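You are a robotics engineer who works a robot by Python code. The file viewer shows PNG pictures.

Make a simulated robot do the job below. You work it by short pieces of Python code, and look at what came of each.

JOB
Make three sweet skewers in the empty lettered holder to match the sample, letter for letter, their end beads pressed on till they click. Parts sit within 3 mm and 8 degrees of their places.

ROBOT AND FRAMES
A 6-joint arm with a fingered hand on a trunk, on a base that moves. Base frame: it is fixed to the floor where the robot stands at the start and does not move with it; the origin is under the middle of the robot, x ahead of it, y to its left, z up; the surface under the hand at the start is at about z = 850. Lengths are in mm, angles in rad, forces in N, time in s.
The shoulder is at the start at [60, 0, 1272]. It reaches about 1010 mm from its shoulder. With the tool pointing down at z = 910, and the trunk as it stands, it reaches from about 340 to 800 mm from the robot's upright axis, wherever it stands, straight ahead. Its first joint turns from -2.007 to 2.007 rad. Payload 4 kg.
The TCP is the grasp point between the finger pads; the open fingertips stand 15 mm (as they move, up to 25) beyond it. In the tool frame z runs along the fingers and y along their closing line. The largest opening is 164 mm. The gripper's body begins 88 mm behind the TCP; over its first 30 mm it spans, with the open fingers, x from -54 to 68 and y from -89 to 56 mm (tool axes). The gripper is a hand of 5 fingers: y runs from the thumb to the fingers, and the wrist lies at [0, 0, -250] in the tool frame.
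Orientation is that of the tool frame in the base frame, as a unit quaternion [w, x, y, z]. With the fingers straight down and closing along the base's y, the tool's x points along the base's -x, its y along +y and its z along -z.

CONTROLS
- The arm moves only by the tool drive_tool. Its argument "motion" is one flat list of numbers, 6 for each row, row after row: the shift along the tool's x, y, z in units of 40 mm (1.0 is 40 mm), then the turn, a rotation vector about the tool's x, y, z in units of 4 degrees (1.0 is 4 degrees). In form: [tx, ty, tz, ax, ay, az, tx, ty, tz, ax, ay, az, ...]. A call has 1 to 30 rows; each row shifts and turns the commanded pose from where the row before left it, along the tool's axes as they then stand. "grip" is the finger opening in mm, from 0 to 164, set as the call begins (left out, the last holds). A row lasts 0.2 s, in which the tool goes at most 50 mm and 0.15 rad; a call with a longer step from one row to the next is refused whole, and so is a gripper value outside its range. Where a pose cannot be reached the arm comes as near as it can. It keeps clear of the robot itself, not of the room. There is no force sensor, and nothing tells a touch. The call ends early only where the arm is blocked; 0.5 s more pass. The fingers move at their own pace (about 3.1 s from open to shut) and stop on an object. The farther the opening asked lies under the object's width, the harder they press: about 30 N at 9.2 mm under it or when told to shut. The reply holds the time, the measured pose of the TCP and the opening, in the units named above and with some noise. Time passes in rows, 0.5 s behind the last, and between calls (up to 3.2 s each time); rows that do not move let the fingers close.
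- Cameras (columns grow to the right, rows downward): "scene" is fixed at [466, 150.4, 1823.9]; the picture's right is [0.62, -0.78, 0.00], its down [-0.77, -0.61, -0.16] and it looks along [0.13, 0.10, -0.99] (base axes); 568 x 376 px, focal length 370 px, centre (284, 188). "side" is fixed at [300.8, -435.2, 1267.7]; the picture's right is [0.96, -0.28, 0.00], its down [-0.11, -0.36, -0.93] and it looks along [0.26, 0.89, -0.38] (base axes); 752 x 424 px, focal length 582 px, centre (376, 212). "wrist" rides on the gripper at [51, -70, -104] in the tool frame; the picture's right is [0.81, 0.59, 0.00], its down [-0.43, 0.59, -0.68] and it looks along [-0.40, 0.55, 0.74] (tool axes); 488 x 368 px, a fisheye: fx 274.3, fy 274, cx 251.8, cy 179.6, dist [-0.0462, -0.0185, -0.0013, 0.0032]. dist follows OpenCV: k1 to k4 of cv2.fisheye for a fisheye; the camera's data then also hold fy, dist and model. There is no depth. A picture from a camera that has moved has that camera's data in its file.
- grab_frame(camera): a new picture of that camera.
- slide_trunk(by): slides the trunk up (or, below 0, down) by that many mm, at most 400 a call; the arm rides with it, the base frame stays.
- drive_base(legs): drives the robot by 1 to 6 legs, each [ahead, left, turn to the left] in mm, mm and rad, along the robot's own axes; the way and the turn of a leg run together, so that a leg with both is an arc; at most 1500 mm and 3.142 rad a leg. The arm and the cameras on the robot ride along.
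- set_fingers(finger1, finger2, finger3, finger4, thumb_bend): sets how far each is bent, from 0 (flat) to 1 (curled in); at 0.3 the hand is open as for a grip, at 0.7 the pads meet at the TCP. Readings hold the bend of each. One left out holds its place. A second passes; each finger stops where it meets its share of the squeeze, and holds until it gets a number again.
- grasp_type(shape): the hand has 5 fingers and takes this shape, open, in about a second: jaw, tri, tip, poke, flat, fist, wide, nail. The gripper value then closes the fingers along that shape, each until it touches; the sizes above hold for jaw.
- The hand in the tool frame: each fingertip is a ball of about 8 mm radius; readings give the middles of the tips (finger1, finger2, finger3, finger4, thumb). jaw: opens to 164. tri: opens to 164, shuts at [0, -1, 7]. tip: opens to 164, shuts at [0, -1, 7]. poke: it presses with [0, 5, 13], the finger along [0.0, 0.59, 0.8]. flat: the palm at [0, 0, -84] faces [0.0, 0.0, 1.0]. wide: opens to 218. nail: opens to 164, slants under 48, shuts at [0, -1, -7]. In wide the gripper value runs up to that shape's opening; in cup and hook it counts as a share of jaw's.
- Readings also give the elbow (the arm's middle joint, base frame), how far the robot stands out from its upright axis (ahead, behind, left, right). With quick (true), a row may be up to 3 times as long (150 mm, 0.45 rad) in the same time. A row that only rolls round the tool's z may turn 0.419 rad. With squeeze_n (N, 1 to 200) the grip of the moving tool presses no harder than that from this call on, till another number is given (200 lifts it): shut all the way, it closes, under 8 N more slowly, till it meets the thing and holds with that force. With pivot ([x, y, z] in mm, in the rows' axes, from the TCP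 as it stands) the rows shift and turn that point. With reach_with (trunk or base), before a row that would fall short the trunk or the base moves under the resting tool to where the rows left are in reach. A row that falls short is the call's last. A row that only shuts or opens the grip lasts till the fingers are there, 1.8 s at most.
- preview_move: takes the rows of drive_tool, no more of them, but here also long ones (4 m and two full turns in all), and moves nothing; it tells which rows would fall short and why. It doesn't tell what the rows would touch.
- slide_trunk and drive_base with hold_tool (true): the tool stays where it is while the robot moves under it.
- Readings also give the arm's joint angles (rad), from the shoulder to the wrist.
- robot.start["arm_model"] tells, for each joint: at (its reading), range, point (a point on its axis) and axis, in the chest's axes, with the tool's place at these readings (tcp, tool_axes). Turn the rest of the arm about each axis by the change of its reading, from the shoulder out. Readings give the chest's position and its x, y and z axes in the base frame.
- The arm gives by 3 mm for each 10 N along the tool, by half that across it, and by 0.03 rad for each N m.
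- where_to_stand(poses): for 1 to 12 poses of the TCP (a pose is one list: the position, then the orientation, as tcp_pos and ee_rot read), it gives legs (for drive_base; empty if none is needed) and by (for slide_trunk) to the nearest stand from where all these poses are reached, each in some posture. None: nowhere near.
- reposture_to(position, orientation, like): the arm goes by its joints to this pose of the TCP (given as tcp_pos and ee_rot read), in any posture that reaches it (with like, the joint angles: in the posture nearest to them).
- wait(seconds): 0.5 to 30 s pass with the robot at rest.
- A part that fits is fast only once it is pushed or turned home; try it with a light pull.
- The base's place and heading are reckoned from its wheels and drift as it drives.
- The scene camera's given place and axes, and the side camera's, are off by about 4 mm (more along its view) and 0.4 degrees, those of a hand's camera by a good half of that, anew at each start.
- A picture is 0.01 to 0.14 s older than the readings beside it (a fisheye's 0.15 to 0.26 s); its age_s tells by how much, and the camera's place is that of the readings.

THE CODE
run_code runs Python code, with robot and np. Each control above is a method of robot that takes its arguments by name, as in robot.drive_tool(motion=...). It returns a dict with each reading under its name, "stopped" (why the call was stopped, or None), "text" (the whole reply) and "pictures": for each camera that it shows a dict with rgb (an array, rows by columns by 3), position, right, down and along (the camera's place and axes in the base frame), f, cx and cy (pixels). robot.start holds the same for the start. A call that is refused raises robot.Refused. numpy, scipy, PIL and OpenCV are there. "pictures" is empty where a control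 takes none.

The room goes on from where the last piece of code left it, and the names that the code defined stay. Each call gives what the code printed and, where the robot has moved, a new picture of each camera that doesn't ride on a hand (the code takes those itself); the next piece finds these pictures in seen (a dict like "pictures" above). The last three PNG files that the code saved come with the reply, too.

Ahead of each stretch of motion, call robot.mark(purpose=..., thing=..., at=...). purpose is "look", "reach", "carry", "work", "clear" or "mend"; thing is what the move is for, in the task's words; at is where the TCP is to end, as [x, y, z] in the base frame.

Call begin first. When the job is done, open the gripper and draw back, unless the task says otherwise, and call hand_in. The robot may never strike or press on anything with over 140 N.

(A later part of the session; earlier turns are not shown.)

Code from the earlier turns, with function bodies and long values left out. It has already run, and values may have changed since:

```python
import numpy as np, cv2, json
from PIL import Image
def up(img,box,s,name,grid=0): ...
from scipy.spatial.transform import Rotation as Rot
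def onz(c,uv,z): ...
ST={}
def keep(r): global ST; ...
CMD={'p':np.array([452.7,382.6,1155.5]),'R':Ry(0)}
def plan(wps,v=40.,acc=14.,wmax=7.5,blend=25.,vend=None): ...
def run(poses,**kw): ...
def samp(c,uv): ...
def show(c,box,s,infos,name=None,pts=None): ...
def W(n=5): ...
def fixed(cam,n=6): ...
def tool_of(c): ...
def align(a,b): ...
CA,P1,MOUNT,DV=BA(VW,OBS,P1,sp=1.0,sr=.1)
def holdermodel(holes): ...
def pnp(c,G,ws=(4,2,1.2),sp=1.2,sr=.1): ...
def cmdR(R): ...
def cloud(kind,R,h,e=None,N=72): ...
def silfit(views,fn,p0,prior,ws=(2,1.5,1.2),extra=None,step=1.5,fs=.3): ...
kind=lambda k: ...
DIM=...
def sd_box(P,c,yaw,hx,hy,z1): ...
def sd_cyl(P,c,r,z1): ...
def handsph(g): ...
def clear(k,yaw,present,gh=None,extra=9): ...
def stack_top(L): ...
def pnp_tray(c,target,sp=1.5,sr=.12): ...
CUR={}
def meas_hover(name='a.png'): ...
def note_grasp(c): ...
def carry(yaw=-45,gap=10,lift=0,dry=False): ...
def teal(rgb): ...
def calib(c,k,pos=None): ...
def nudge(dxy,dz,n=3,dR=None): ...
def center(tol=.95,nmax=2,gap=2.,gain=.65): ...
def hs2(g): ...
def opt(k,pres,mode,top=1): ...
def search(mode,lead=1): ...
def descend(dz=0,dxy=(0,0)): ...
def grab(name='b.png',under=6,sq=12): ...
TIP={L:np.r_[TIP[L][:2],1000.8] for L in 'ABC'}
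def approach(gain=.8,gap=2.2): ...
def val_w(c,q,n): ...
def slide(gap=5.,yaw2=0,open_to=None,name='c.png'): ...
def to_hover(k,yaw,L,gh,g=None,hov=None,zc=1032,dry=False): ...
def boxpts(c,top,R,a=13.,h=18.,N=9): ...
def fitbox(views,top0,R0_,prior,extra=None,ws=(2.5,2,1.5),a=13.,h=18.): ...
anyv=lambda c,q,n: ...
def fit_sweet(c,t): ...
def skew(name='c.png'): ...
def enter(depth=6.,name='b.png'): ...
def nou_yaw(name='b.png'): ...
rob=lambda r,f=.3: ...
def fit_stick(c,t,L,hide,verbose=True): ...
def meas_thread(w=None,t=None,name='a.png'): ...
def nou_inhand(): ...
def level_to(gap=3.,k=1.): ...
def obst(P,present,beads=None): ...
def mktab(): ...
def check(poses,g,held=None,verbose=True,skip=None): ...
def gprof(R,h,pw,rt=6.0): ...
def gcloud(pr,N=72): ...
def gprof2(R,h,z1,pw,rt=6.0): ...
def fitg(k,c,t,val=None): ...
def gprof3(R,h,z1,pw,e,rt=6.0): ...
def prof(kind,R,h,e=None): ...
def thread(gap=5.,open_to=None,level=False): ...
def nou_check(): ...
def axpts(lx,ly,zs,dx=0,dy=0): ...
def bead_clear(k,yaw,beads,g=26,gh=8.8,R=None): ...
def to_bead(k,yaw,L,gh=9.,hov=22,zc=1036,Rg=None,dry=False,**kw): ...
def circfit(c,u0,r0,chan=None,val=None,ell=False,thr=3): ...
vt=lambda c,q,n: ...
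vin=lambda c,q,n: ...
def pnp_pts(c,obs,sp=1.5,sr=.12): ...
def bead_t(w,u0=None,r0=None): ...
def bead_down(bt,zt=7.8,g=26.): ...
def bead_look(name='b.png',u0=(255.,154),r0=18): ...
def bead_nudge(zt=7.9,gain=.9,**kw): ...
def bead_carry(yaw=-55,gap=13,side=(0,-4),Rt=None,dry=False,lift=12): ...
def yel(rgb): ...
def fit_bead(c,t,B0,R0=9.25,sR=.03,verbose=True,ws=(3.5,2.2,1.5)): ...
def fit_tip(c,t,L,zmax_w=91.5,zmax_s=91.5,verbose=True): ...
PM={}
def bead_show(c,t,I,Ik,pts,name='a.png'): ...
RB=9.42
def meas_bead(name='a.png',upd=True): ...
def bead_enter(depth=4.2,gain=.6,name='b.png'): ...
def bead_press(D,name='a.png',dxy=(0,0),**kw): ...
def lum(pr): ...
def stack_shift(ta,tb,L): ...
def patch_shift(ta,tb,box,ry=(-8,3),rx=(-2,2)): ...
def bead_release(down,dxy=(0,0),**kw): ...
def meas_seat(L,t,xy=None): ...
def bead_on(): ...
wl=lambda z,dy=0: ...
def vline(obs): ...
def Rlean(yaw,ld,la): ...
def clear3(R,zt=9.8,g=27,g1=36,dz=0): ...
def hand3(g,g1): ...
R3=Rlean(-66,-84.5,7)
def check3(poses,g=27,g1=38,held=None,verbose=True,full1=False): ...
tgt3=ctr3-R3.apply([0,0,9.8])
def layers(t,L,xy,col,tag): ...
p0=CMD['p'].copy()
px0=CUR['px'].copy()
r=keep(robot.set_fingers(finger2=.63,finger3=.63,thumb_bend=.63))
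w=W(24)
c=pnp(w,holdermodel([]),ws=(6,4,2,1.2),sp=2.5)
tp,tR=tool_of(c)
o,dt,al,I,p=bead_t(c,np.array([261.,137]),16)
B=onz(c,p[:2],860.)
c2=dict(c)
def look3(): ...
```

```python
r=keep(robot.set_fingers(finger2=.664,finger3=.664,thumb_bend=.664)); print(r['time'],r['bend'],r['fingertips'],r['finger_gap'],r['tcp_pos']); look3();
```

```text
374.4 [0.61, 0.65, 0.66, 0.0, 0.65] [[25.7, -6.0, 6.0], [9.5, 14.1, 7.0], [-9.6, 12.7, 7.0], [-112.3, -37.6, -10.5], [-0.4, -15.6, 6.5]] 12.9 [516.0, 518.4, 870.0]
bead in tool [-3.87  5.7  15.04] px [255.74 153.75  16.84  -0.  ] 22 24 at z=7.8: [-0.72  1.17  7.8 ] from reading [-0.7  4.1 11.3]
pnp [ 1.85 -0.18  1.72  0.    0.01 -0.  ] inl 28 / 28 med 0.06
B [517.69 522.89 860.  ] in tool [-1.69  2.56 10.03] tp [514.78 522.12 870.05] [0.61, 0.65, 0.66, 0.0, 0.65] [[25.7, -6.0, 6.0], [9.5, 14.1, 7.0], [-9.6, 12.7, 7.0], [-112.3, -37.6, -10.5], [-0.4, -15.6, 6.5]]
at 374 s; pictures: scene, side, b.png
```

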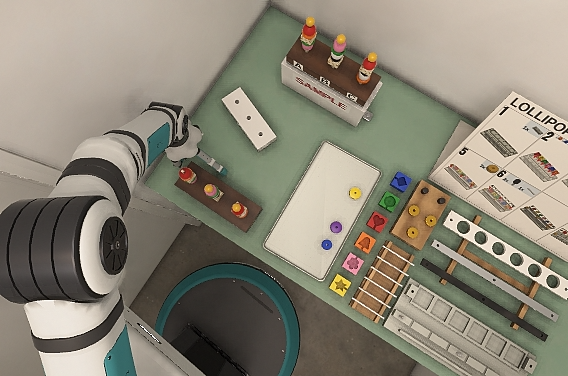

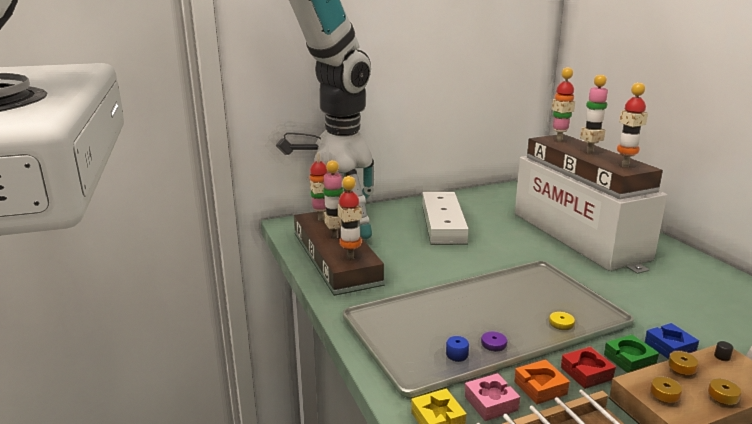

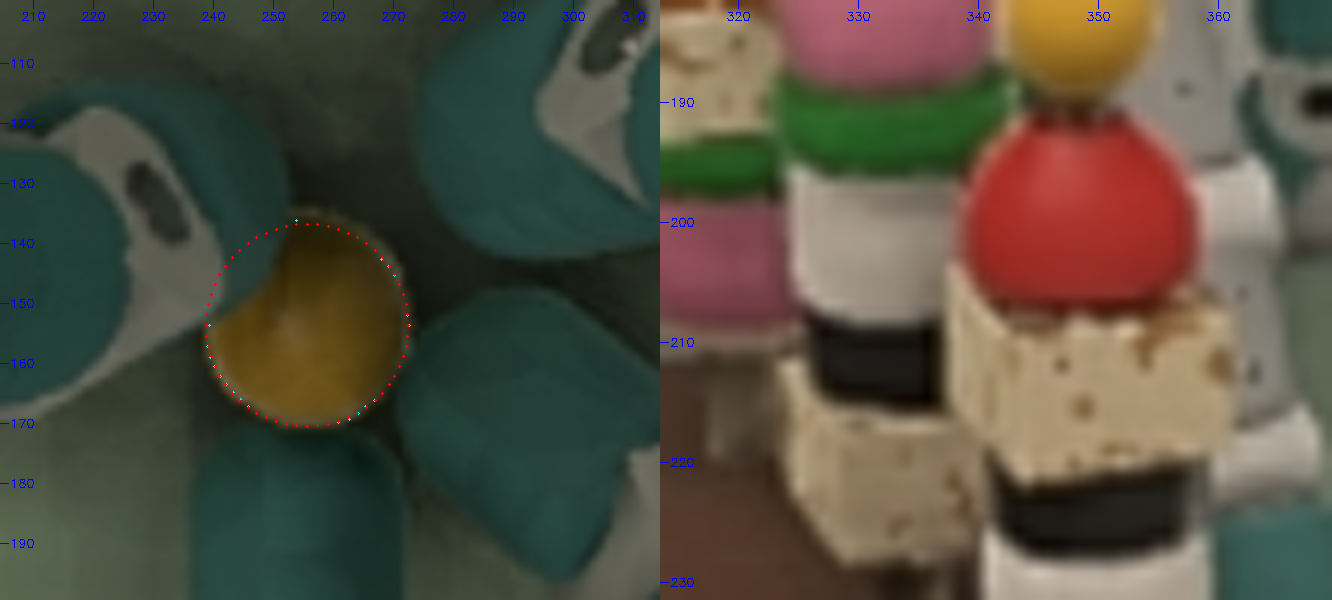

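```python
r=keep(robot.set_fingers(finger1=.625,finger2=.675,finger3=.675,thumb_bend=.675)); print(r['time'],r['bend'],r['fingertips'],r['finger_gap'],r['tcp_pos']); look3(); show(CUR['w'],(180,40,488,300),4,[],'a.png');
```

```text
375.6 [0.62, 0.67, 0.67, 0.0, 0.67] [[23.4, -8.1, 5.4], [8.6, 11.9, 7.4], [-8.0, 12.0, 6.9], [-112.3, -37.6, -10.5], [-0.5, -14.1, 6.6]] 9.0 [517.0, 519.6, 870.4]
bead in tool [-3.9   5.32 15.36] px [255.28 152.98  16.84  -0.  ] 15 16 at z=7.8: [-0.62  0.64  7.8 ] from reading [-1.4  1.5 11.7]
pnp [ 0.96 -1.63  0.82  0.    0.   -0.01] inl 29 / 29 med 0.07
B [517.54 523.93 860.  ] in tool [-1.67  2.12 10.22] tp [515.02 523.34 870.25] [0.62, 0.67, 0.67, 0.0, 0.67] [[23.4, -8.1, 5.4], [8.6, 11.9, 7.4], [-8.0, 12.0, 6.9], [-112.3, -37.6, -10.5], [-0.5, -14.1, 6.6]]
at 376 s; pictures: scene, side, b.png, a.png
```

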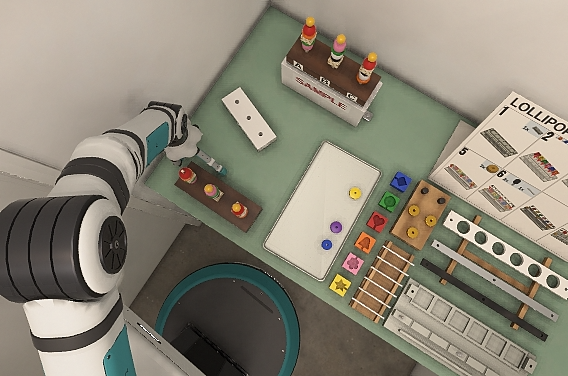

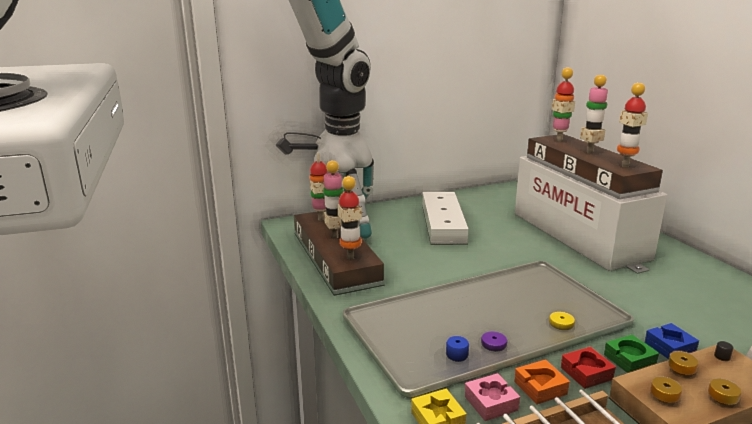

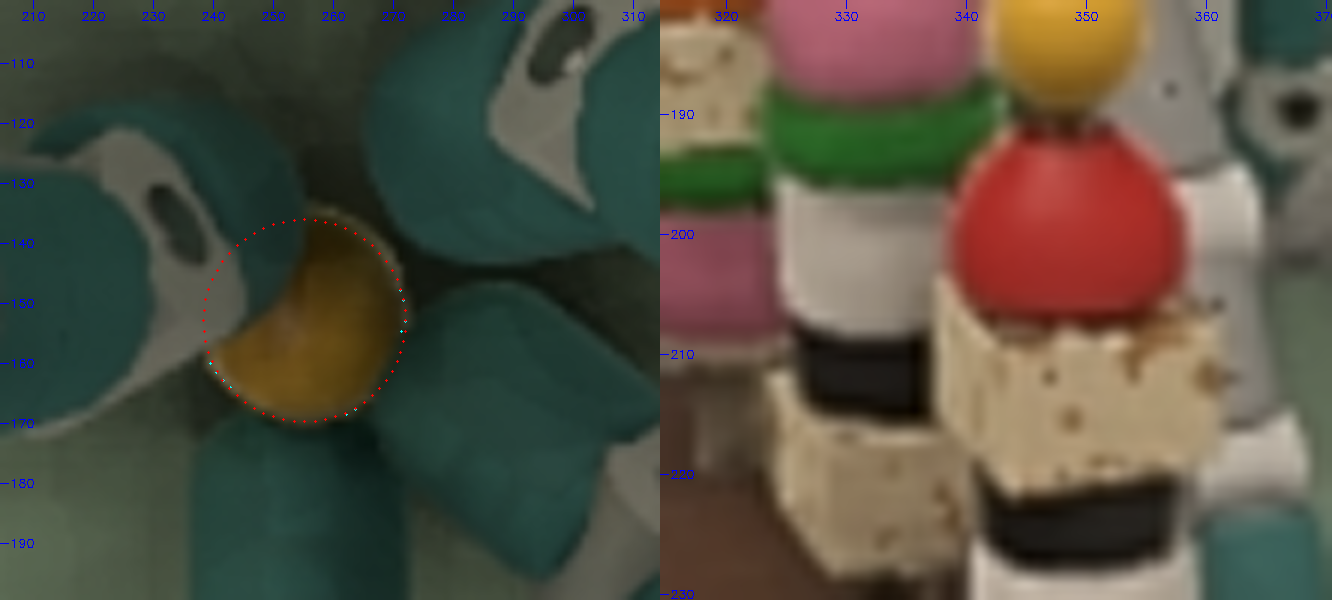

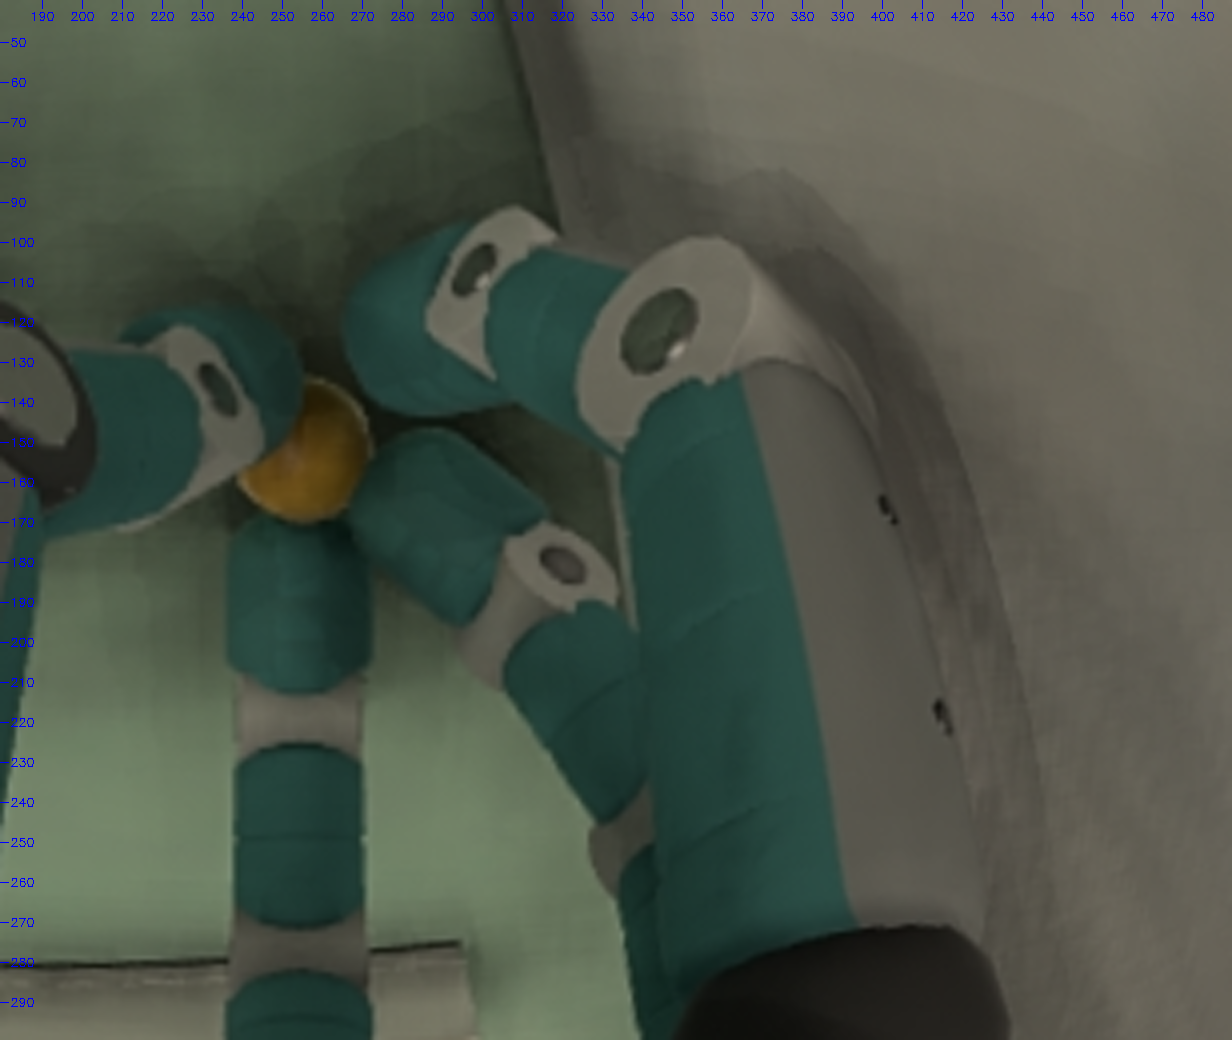

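```python
robot.mark(purpose='carry',thing='end bead for A',at=[464.5,443,1010])
p0=CMD['p'].copy(); run([(p0+[0,-y_,z],CMD['R']) for y_,z in ((.3,3),(1.5,8),(3,14),(4,18),(4,18))]); px0=CUR['px'].copy(); bead_look(); print(CUR['px']-px0,ST['bend'],ST['fingertips'])
```

```text
rows 5 t 376.7 tcp [515.6, 516.5, 889.3] err [0.716 1.421 1.324] rot err [-0.431  0.191 -0.205] gap 8.6 stopped None
bead in tool [-1.97  2.1  11.9 ] px [254.81 151.38  17.4   -0.  ] 21 26 at z=7.8: [-0.2  -0.41  7.8 ] from reading [ 0.6  3.8 31.8]
[-0.475 -1.599  0.559 -0.   ] [0.62, 0.67, 0.67, 0.0, 0.67] [[23.4, -8.1, 5.4], [7.8, 12.3, 7.1], [-8.0, 12.0, 6.9], [-112.3, -37.6, -10.5], [-0.2, -14.2, 7.1]]
at 377 s; pictures: scene, side, b.png
```

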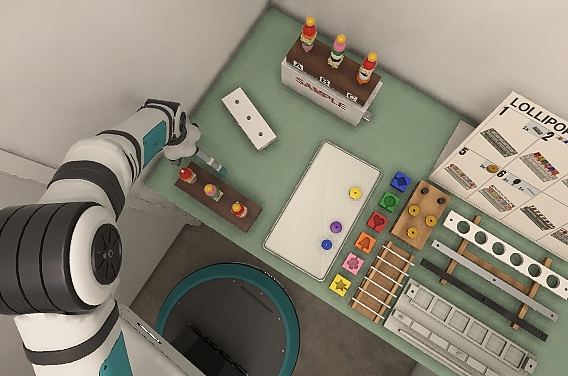

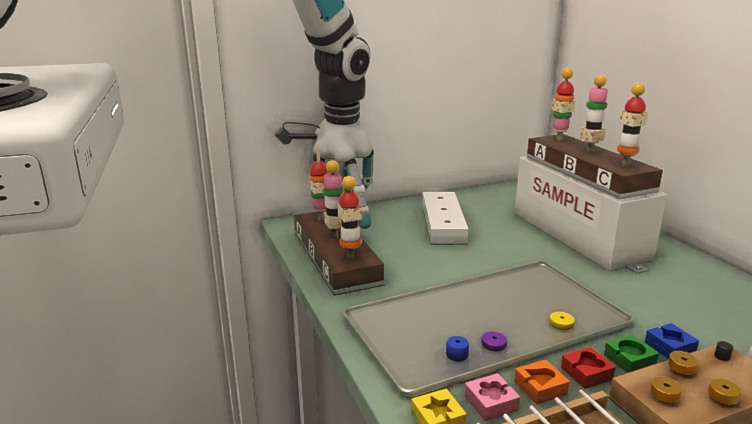

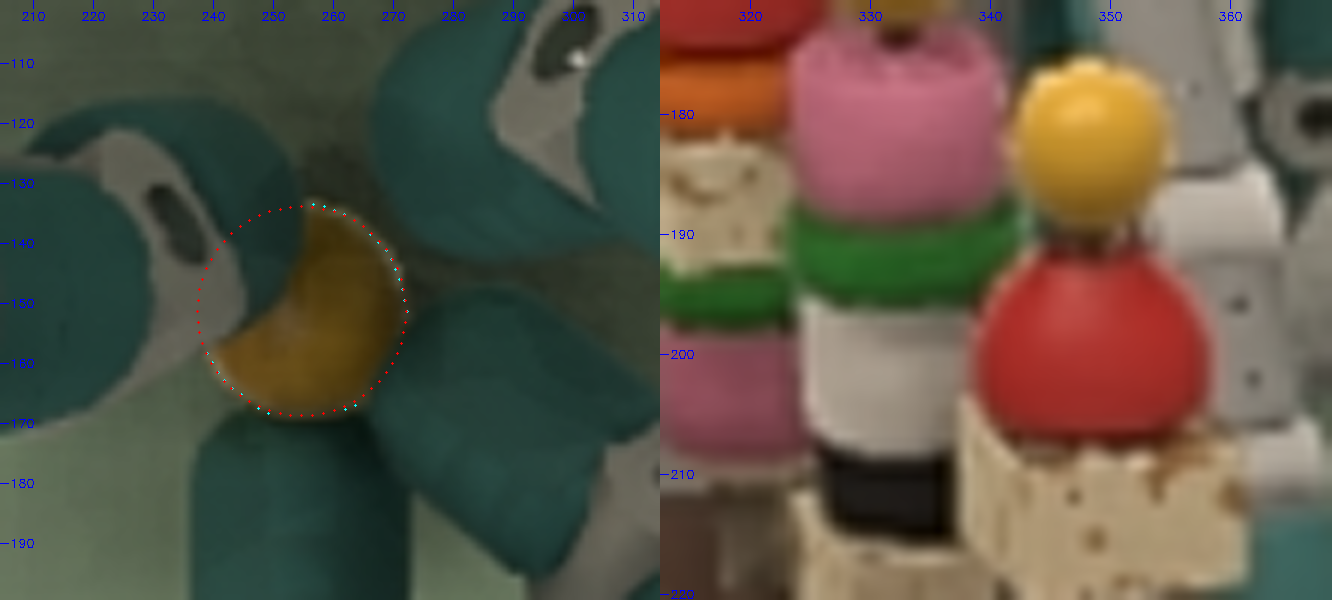

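```python
px0=CUR['px'].copy(); bead_look(); cr=CUR['px']-px0; print('creep',cr)
o,dt=CUR['ray']; CUR['bt']=o+dt*(11.-o[2])/dt[2]; print(CUR['bt'])
Rt=Rot.from_euler('z',19,degrees=True)*R3; pt=TIP['A']+[0,-4,13+9]-Rt.apply(CUR['bt']); q=pt-np.array([-1.,2.5,2.5]); Rq=cmdR(Rt); p0=CMD['p'].copy()
ps=plan([(np.array([p0[0]+2,p0[1]-6,960]),CMD['R']),(np.array([p0[0]+2,p0[1]-14,1046]),CMD['R']),(q+[3,5,12],Rq),(q,Rq)],26,6,blend=[20,22,12]); m=check3(ps,g=14,g1=33,held=10); print(len(ps),np.array([p for p,_ in ps]).round(0).tolist())
if m>4 and abs(cr[1])<.6:
    PM.pop('A',None); run(ps+[ps[-1]]*2); meas_bead(); print(ST['fingertips'])
```

```text
bead in tool [-2.1   2.21 12.16] px [254.73 151.34  17.36  -0.  ] 21 26 at z=7.8: [-0.22 -0.45  7.8 ] from reading [ 0.6  3.8 31.8]
creep [-0.076 -0.036 -0.037 -0.   ]
[-1.598  1.504 11.   ]
clear {'skA': 10, 'holder': 11, 'wall': 15}
14 [[515.0, 515.0, 891.0], [515.0, 514.0, 900.0], [516.0, 513.0, 915.0], [516.0, 511.0, 935.0], [517.0, 509.0, 960.0], [517.0, 507.0, 984.0], [517.0, 505.0, 1009.0], [516.0, 502.0, 1033.0], [505.0, 487.0, 1045.0], [490.0, 468.0, 1044.0], [477.0, 452.0, 1044.0], [468.0, 441.0, 1041.0], [465.0, 436.0, 1034.0], [464.0, 435.0, 1031.0]]
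rows 16 t 380.1 tcp [465.7, 435.9, 1033.7] err [1.439 1.264 2.559] rot err [-0.255  0.221 -0.133] gap 8.6 stopped None
pnp [ 1.14  0.15 -0.06  0.01  0.05 -0.03] inl 81 / 82 med 0.09
bead [ 466.4   438.56 1022.37    9.41] d [ 0.35  0.06 -0.68] [(21, 29), (11, 15)]
stick [ 0.    0.01  0.3  -0.04] [(20, 20), (18, 24)] tip [ 465.13  442.95 1000.6 ]
bottom-tip [ 1.26 -4.39 12.77] in tool [-1.87  1.77 11.66] E [0.1 2.8 2.9] gap 8.6
[[23.4, -8.1, 5.4], [7.9, 10.7, 5.7], [-8.9, 11.3, 7.3], [-111.5, -36.4, -9.6], [-1.1, -14.6, 7.0]]
at 380 s; pictures: scene, side, b.png, a.png
```

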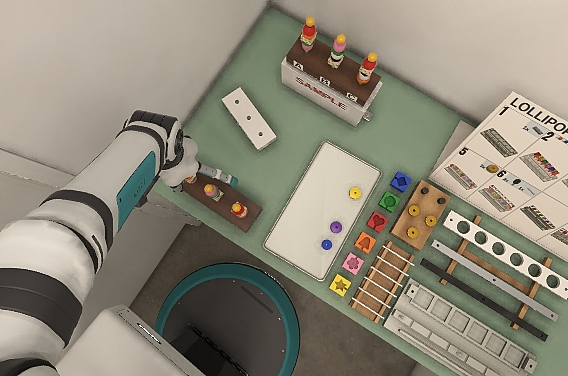

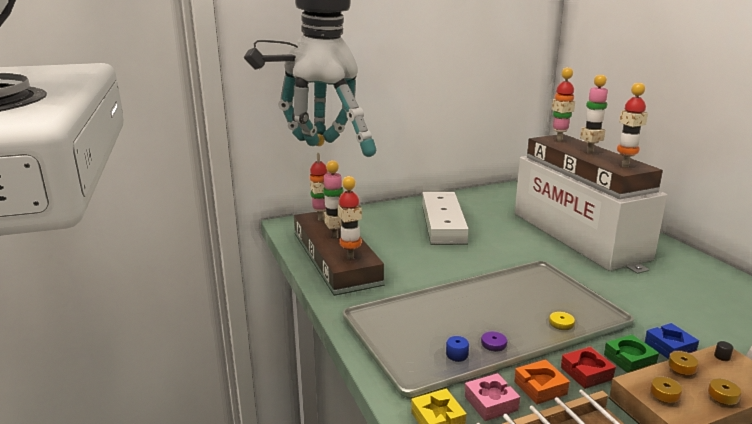

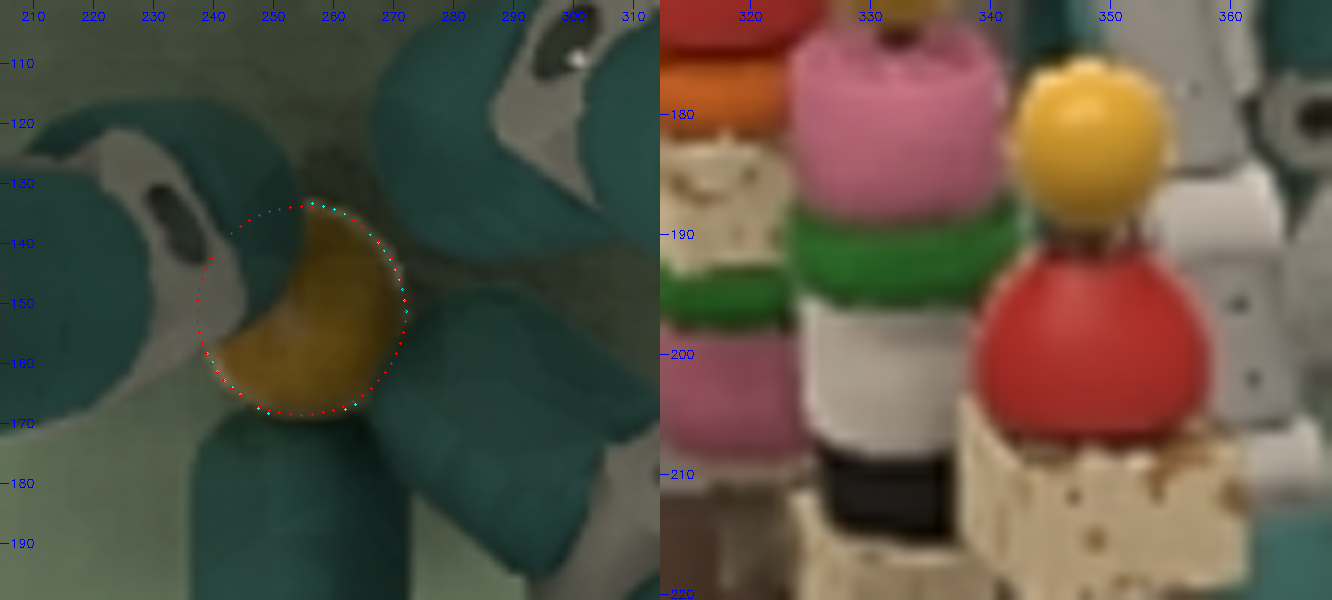

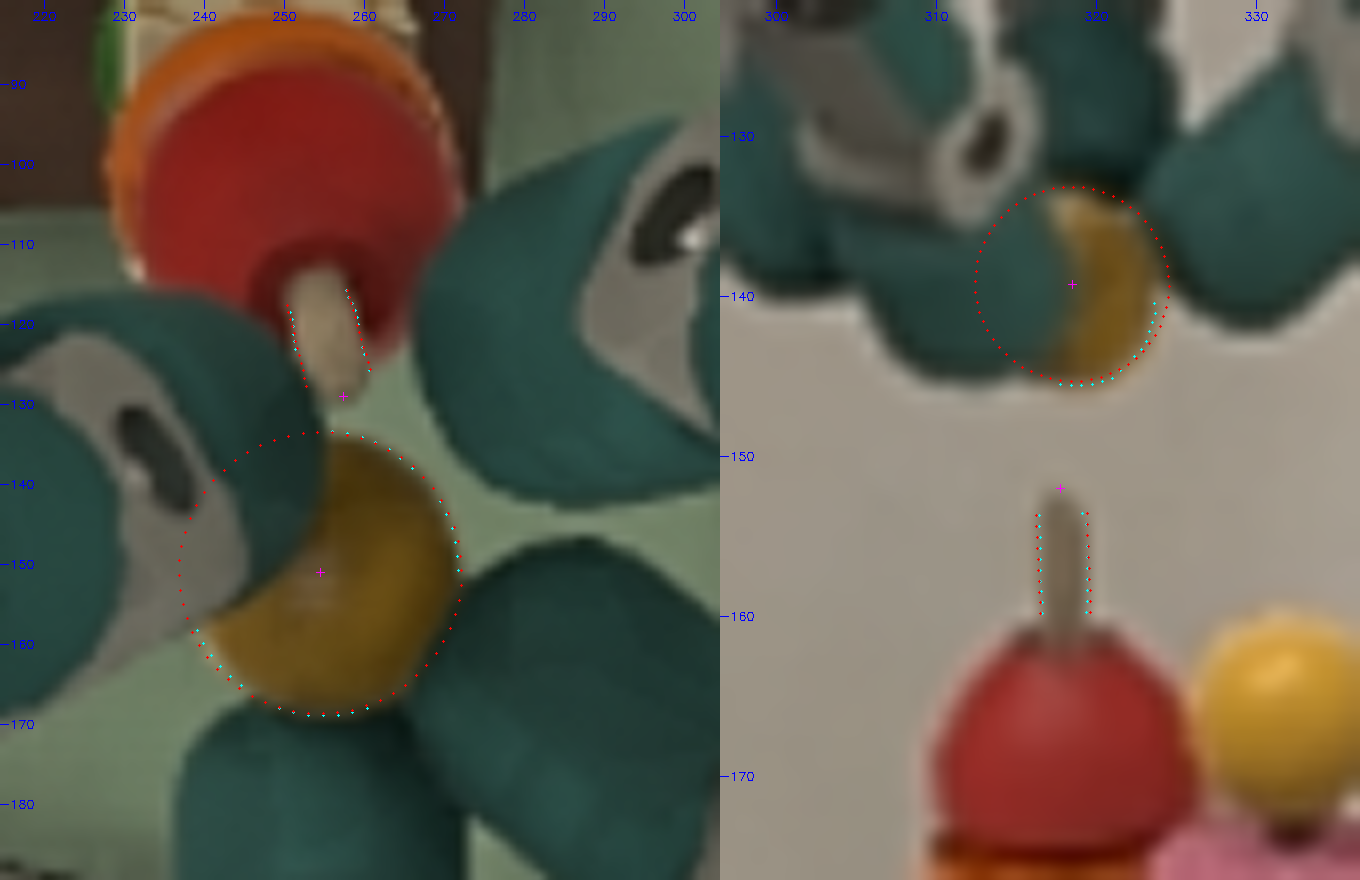

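```python
print(bead_on())
```

```text
rows 4 t 381.3 tcp [463.1, 439.8, 1021.4] err [-0.024  1.217  0.827] rot err [-0.255  0.221 -0.133] gap 8.6 stopped None
pnp [ 0.35  1.87 -1.11  0.01  0.03 -0.05] inl 76 / 79 med 0.08
bead [ 464.77  442.6  1012.02    9.4 ] d [ 0.34  0.17 -0.35] [(17, 26), (8, 16)]
stick [-0.01  0.08  0.26  0.08] [(20, 20), (9, 24)] tip [ 465.05  443.25 1000.6 ]
bottom-tip [-0.29 -0.65  2.42] in tool [-2.02  2.13 12.01] E [-0.7  2.7  3.5] gap 8.6
rows 7 t 382.8 tcp [464.9, 440.6, 1016.4] err [1.633 1.692 2.447] rot err [-0.255  0.221 -0.133] gap 8.6 stopped None
pnp [ 1.24 -0.73 -1.04  0.01  0.03 -0.  ] inl 73 / 75 med 0.11
bead [ 464.85  442.79 1004.54    9.39] d [-0.11  0.    0.19] [(17, 23), (14, 15)]
stick [ 0.    0.01  0.28 -0.04] [(20, 20)] tip [ 465.1   442.95 1000.6 ]
bottom-tip [-0.25 -0.16 -5.06] in tool [-1.92  2.06 11.82] E [-0.6  2.6  2.5] gap 8.6
lost -0.86 slip -0.19 [[23.4, -8.1, 5.4], [7.9, 10.7, 5.7], [-8.9, 11.3, 7.3], [-111.5, -36.4, -9.6], [-1.1, -14.6, 7.0]]
True
at 383 s; pictures: scene, side, a.png, b.png
```

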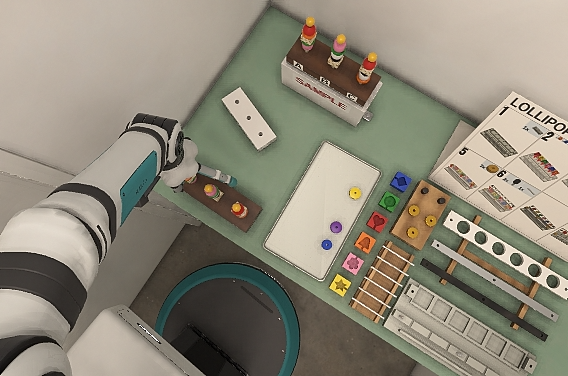

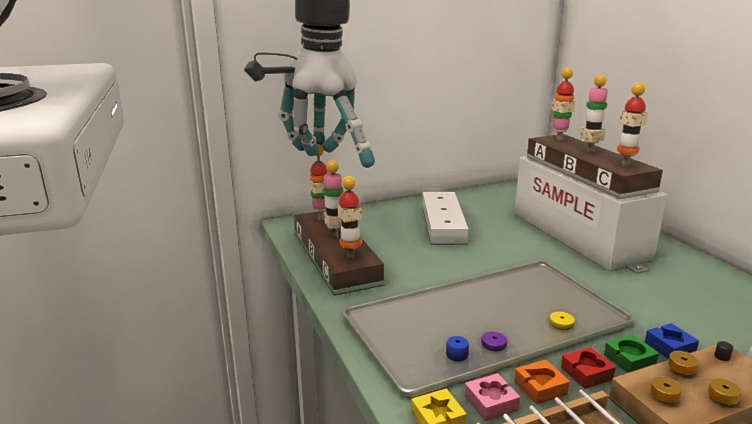

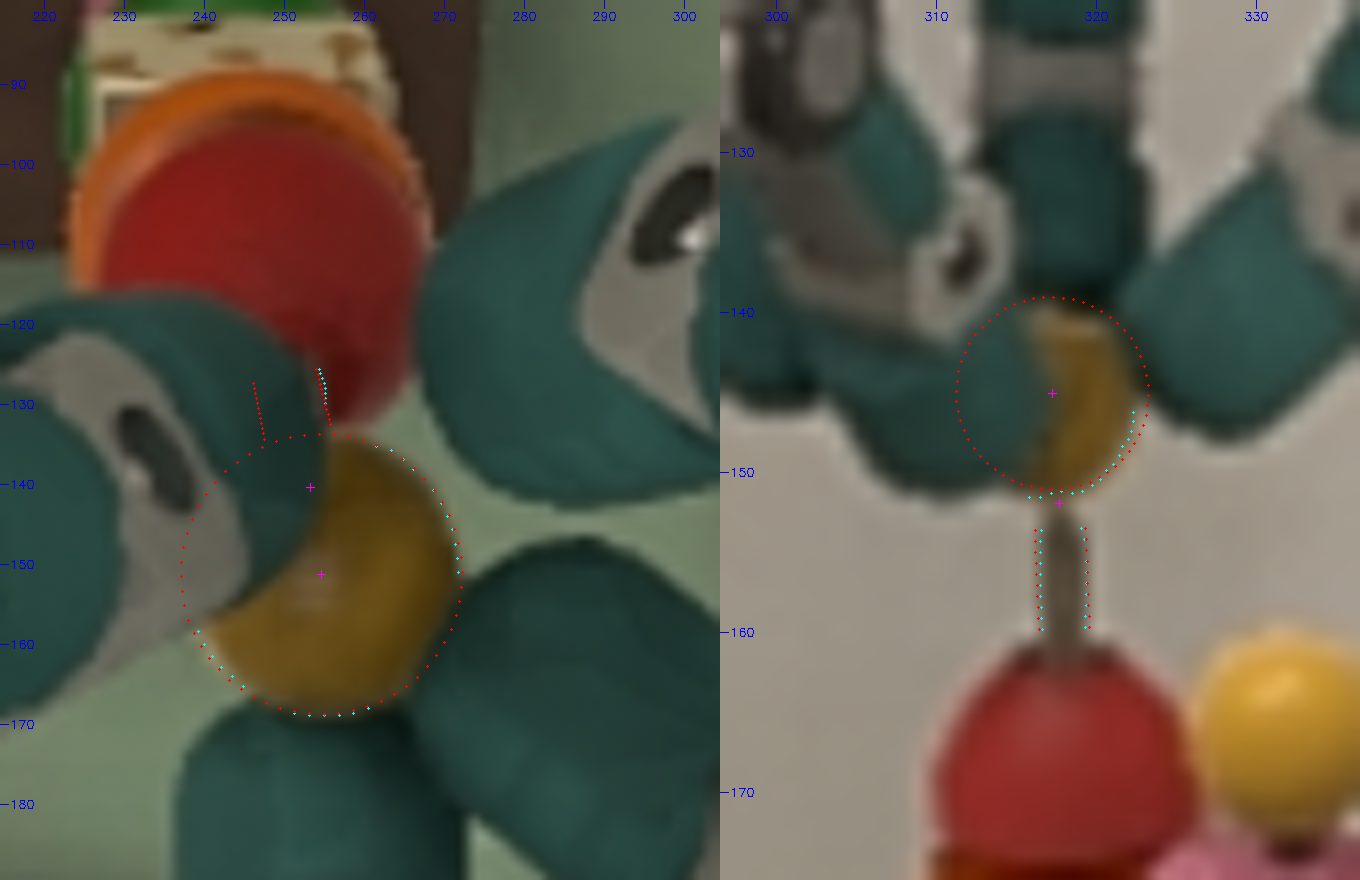

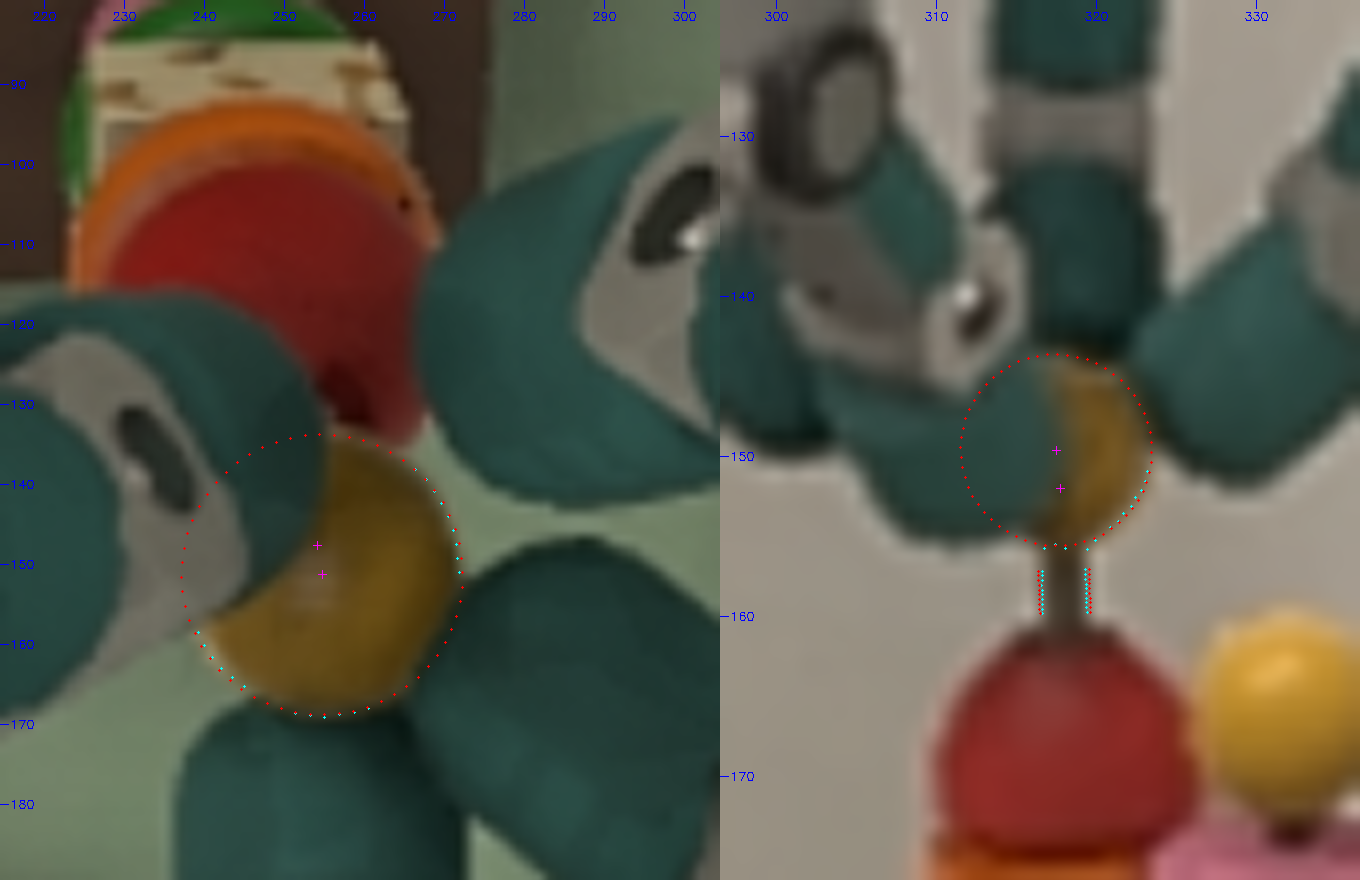

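```python
robot.mark(purpose='work',thing='end bead on A',at=[465,441.5,1009])
TRACE=[(CMD['p'][2],CUR['B'][2],CUR['tp'][2],CUR['bt'][2])]; PICS=[CUR['t']]; WP_=[CUR['c']]
def step(D,**kw):
    run([(CMD['p']+[0,0,-D],CMD['R'])]*2,**kw); meas_bead(); TRACE.append((CMD['p'][2],CUR['B'][2],CUR['tp'][2],CUR['bt'][2])); PICS.append(CUR['t']); WP_.append(CUR['c'])
for i in range(4): step(2.)
for c_,b_,t_,z_ in TRACE: print('cmd %.1f bead %.2f tool %.2f give %.1f in-hand %.2f'%(c_,b_,t_,t_-c_-2.6,z_))
Image.fromarray(np.hstack([up(x_['rgb'],(304,138,332,178),9,None,10) for x_ in PICS])).save('b.png')
```

```text
rows 2 t 383.3 tcp [465.0, 439.4, 1013.9] err [1.733 0.492 1.947] rot err [-0.255  0.221 -0.133] gap 8.6 stopped None
pnp [ 2.    1.72 -2.02  0.    0.01 -0.15] inl 75 / 77 med 0.07
bead [ 465.99  443.71 1003.58    9.4 ] d [ 0.43  0.15 -0.59] [(19, 24), (5, 12)]
stick [-0.01  0.01  0.23 -0.04] [(20, 20)] tip [ 464.98  442.96 1000.6 ]
bottom-tip [ 1.01  0.74 -6.02] in tool [-2.17  2.45 12.4 ] E [0.1 3.3 4.1] gap 8.6
rows 2 t 383.8 tcp [465.5, 440.8, 1011.8] err [2.233 1.892 1.847] rot err [-0.255  0.221 -0.133] gap 8.6 stopped None
pnp [ 1.49  0.54 -2.91  0.01  0.02 -0.04] inl 76 / 79 med 0.08
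bead [ 465.08  443.42 1001.4     9.4 ] d [ 0.03  0.02 -0.04] [(19, 23), (7, 14)]
bottom-tip [ 0.1   0.46 -8.2 ] in tool [-2.18  2.49 12.44] E [-0.9  3.   3.9] gap 8.6
rows 2 t 384.6 tcp [465.8, 438.8, 1011.1] err [ 2.533 -0.108  3.147] rot err [-0.255  0.221 -0.133] gap 8.6 stopped None
pnp [ 2.4   0.89 -0.61 -0.   -0.03  0.01] inl 76 / 79 med 0.06
bead [ 465.46  444.37 1000.33    9.39] d [-0.3  -0.12  0.79] [(17, 22), (9, 15)]
bottom-tip [ 0.48  1.41 -9.27] in tool [-1.98  2.22 11.66] E [-0.2  4.1  4.1] gap 8.6
rows 2 t 385.5 tcp [465.5, 440.7, 1009.8] err [2.233 1.792 3.847] rot err [-0.04   0.125 -0.038] gap 9.2 stopped None
pnp [ 0.89 -0.08 -1.34  0.01 -0.01  0.12] inl 73 / 76 med 0.08
bead [465.64 444.62 999.83   9.3 ] d [0.18 0.17 0.76] [(20, 24), (14, 17)]
bottom-tip [ 0.66  1.66 -9.77] in tool [-1.89  2.5  10.91] E [-0.2  4.2  4.8] gap 9.2
cmd 1014.0 bead 1004.54 tool 1016.41 give -0.1 in-hand 11.82
cmd 1012.0 bead 1003.58 tool 1016.04 give 1.5 in-hand 12.40
cmd 1010.0 bead 1001.40 tool 1013.90 give 1.3 in-hand 12.44
cmd 1008.0 bead 1000.33 tool 1012.04 give 1.5 in-hand 11.66
cmd 1006.0 bead 999.83 tool 1010.77 give 2.2 in-hand 10.91
at 385 s; pictures: scene, side, a.png, b.png
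```

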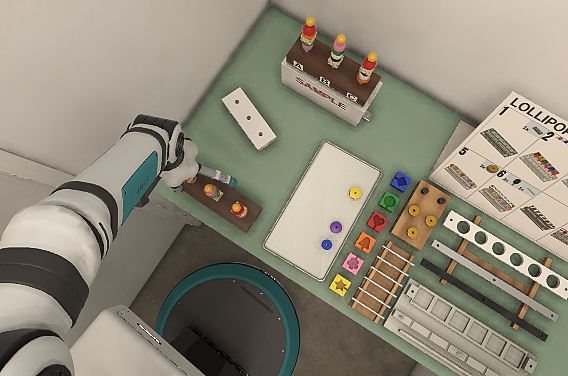

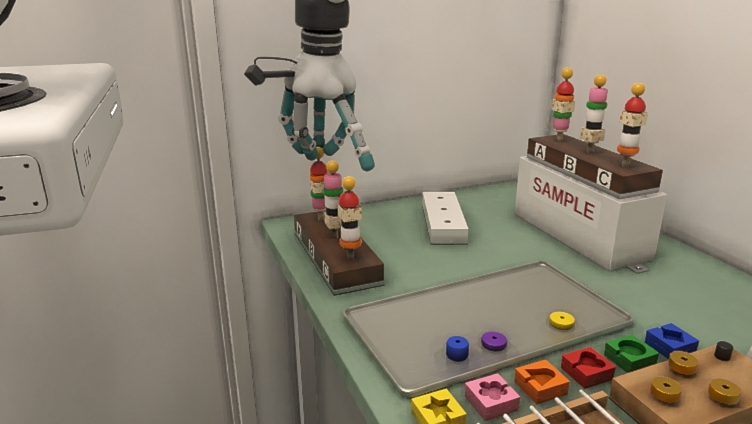

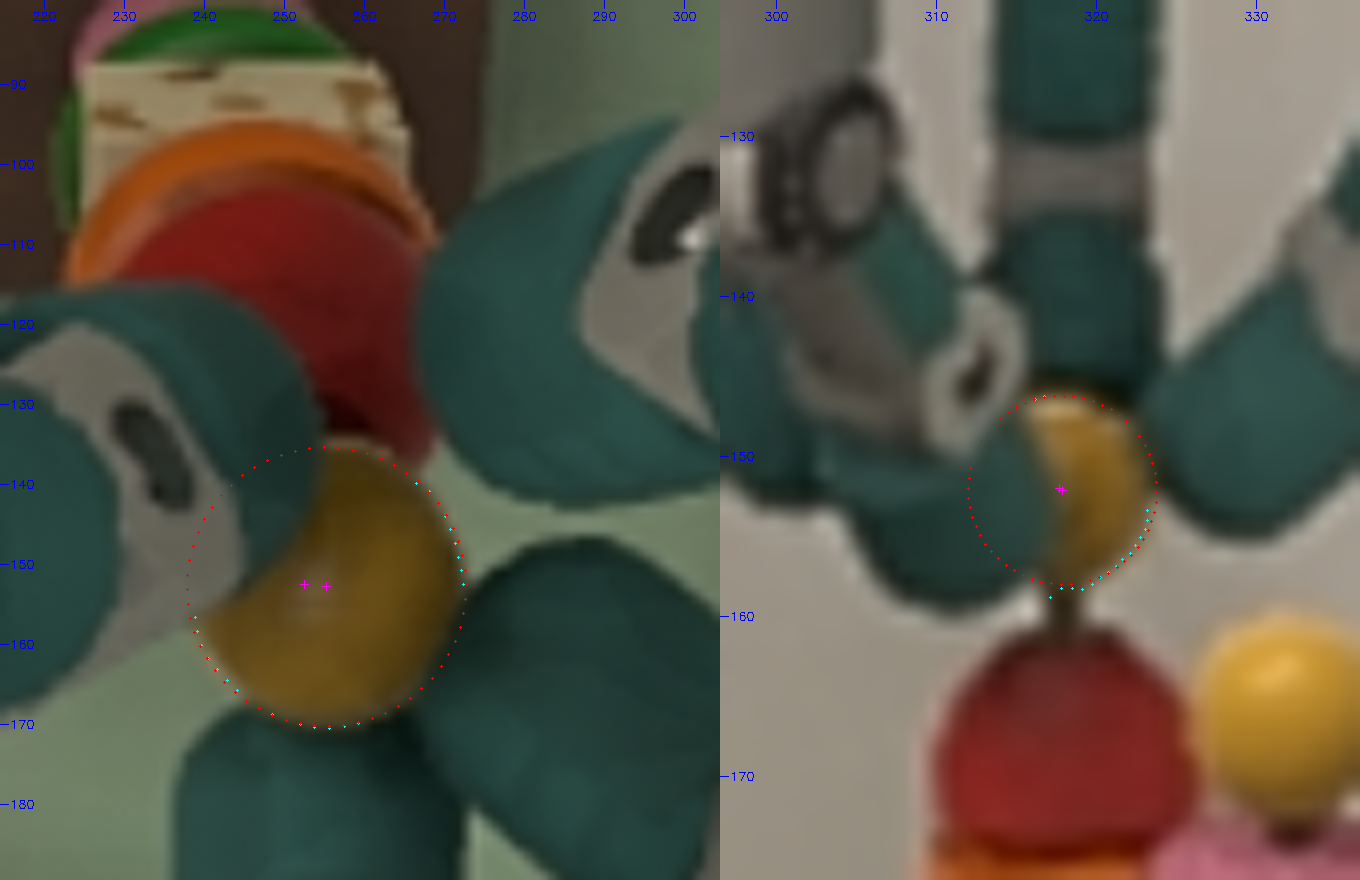

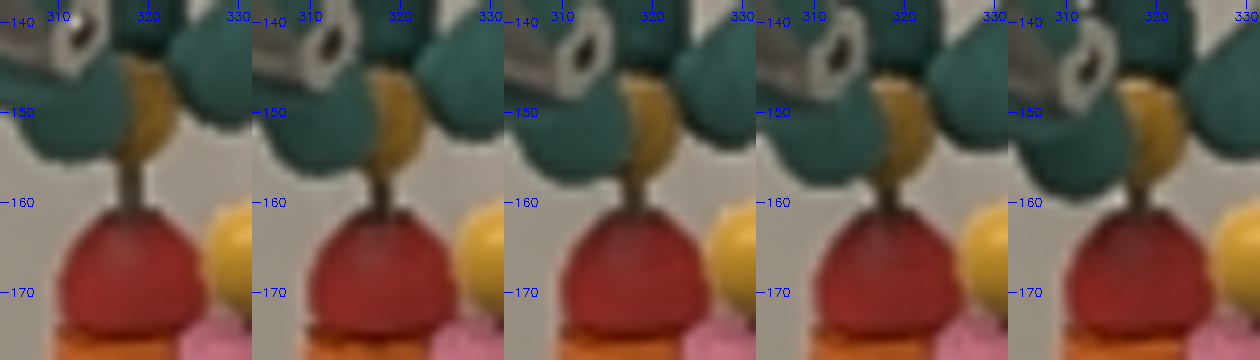

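```python
clR=cloud('red',*DIM['red'])
def rel():
    """bead centre over the gumdrop's top, from wrist and side views together"""
    w=W(16); t=fixed('side',24); c=pnp(w,holdermodel([])); x,I=fit_bead(c,t,CUR['B'],RB,.02,verbose=False); B=x[:3]
    vw=lambda cc,q,n:~teal(samp(cc,q+2*n))&~teal(samp(cc,q+3.5*n))&~teal(samp(cc,q-2*n))&(n[:,1]<-.2)&(samp(cc,q-2*n)[:,0]>2.2*samp(cc,q-2*n)[:,1])
    vs=lambda cc,q,n:(n[:,1]<.2)&(abs(n[:,0])>.45)&(q[:,1]<169)&(q[:,1]>161.5)|(n[:,1]>.85)
    p,J=silfit([(c,vw),(t,vs)],lambda p:clR+p,np.r_[B[:2],984.4],[1,1,1],ws=(2,1.5,1.2))
    tp,_=tool_of(c); print('REL bead',B.round(2),'gumdrop',p.round(2),[j['n'] for j in J],'over top %.2f'%(B[2]-p[2]),'give %.1f'%(tp[2]-CMD['p'][2]-2.6)); return c,t,I,J
R_=[rel()]
bead_press(3.5,grip=8.,squeeze_n=24); R_.append(rel())
bead_press(4.5); R_.append(rel())
Image.fromarray(np.vstack([np.hstack([show(r_[0],(220,90,290,180),5,[r_[2][0],r_[3][0]],None) for r_ in R_]),np.hstack([up(r_[1]['rgb'],(301,142,336,180),10,None,10) for r_ in R_])])).save('b.png')
```

```text
pnp [ 0.9  -0.08 -1.29  0.01 -0.01  0.11] inl 74 / 77 med 0.08
REL bead [465.64 444.63 999.82] gumdrop [465.18 444.5  984.22] [27, 28] over top 15.61 give 2.2
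rows 4 t 386.8 tcp [465.4, 440.8, 1007.8] err [2.133 1.892 5.347] rot err [-0.04   0.125 -0.038] gap 12.3 stopped None
pnp [ 0.56 -0.27 -0.26  0.03  0.   -0.  ] inl 74 / 78 med 0.06
bead [465.87 444.43 999.99   9.37] d [0.16 0.33 1.89] [(16, 20), (12, 12)]
bottom-tip [ 0.89  1.47 -9.61] in tool [-1.54  2.92  9.06] E [-0.2  3.6  6.6] gap 12.3
bead z 999.99 moved 0.16 slip -1.85 arm gave 4.0 [[89.8, -29.0, 5.0], [9.4, 12.2, 5.8], [-8.0, 11.2, 5.6], [-98.2, -32.3, 1.1], [0.2, -13.3, 7.1]]
pnp [ 0.61 -0.24 -0.22  0.05  0.   -0.01] inl 76 / 80 med 0.07
REL bead [465.89 444.48 999.98] gumdrop [465.62 444.19 984.38] [31, 26] over top 15.60 give 4.0
rows 4 t 388.1 tcp [465.7, 440.7, 1006.3] err [2.433 1.792 8.347] rot err [ 0.118 -0.067 -0.158] gap 13.1 stopped None
pnp [ 1.1  -0.33 -1.14  0.03  0.   -0.01] inl 75 / 77 med 0.05
bead [467.16 445.01 999.93   9.36] d [0.2  0.09 1.3 ] [(15, 20), (10, 12)]
bottom-tip [ 2.18  2.05 -9.67] in tool [-1.46  3.19  7.78] E [0.9 4.1 9.7] gap 13.1
bead z 999.93 moved -0.06 slip -1.28 arm gave 7.1 [[89.0, -29.2, 5.0], [9.4, 12.2, 5.8], [-8.0, 11.2, 5.6], [-89.4, -28.3, 4.8], [0.1, -13.1, 6.3]]
pnp [ 1.11 -0.32 -1.12  0.03 -0.   -0.  ] inl 76 / 77 med 0.07
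REL bead [467.16 445.01 999.94] gumdrop [466.65 444.65 984.27] [35, 24] over top 15.67 give 7.1
at 388 s; pictures: scene, side, a.png, b.png
```

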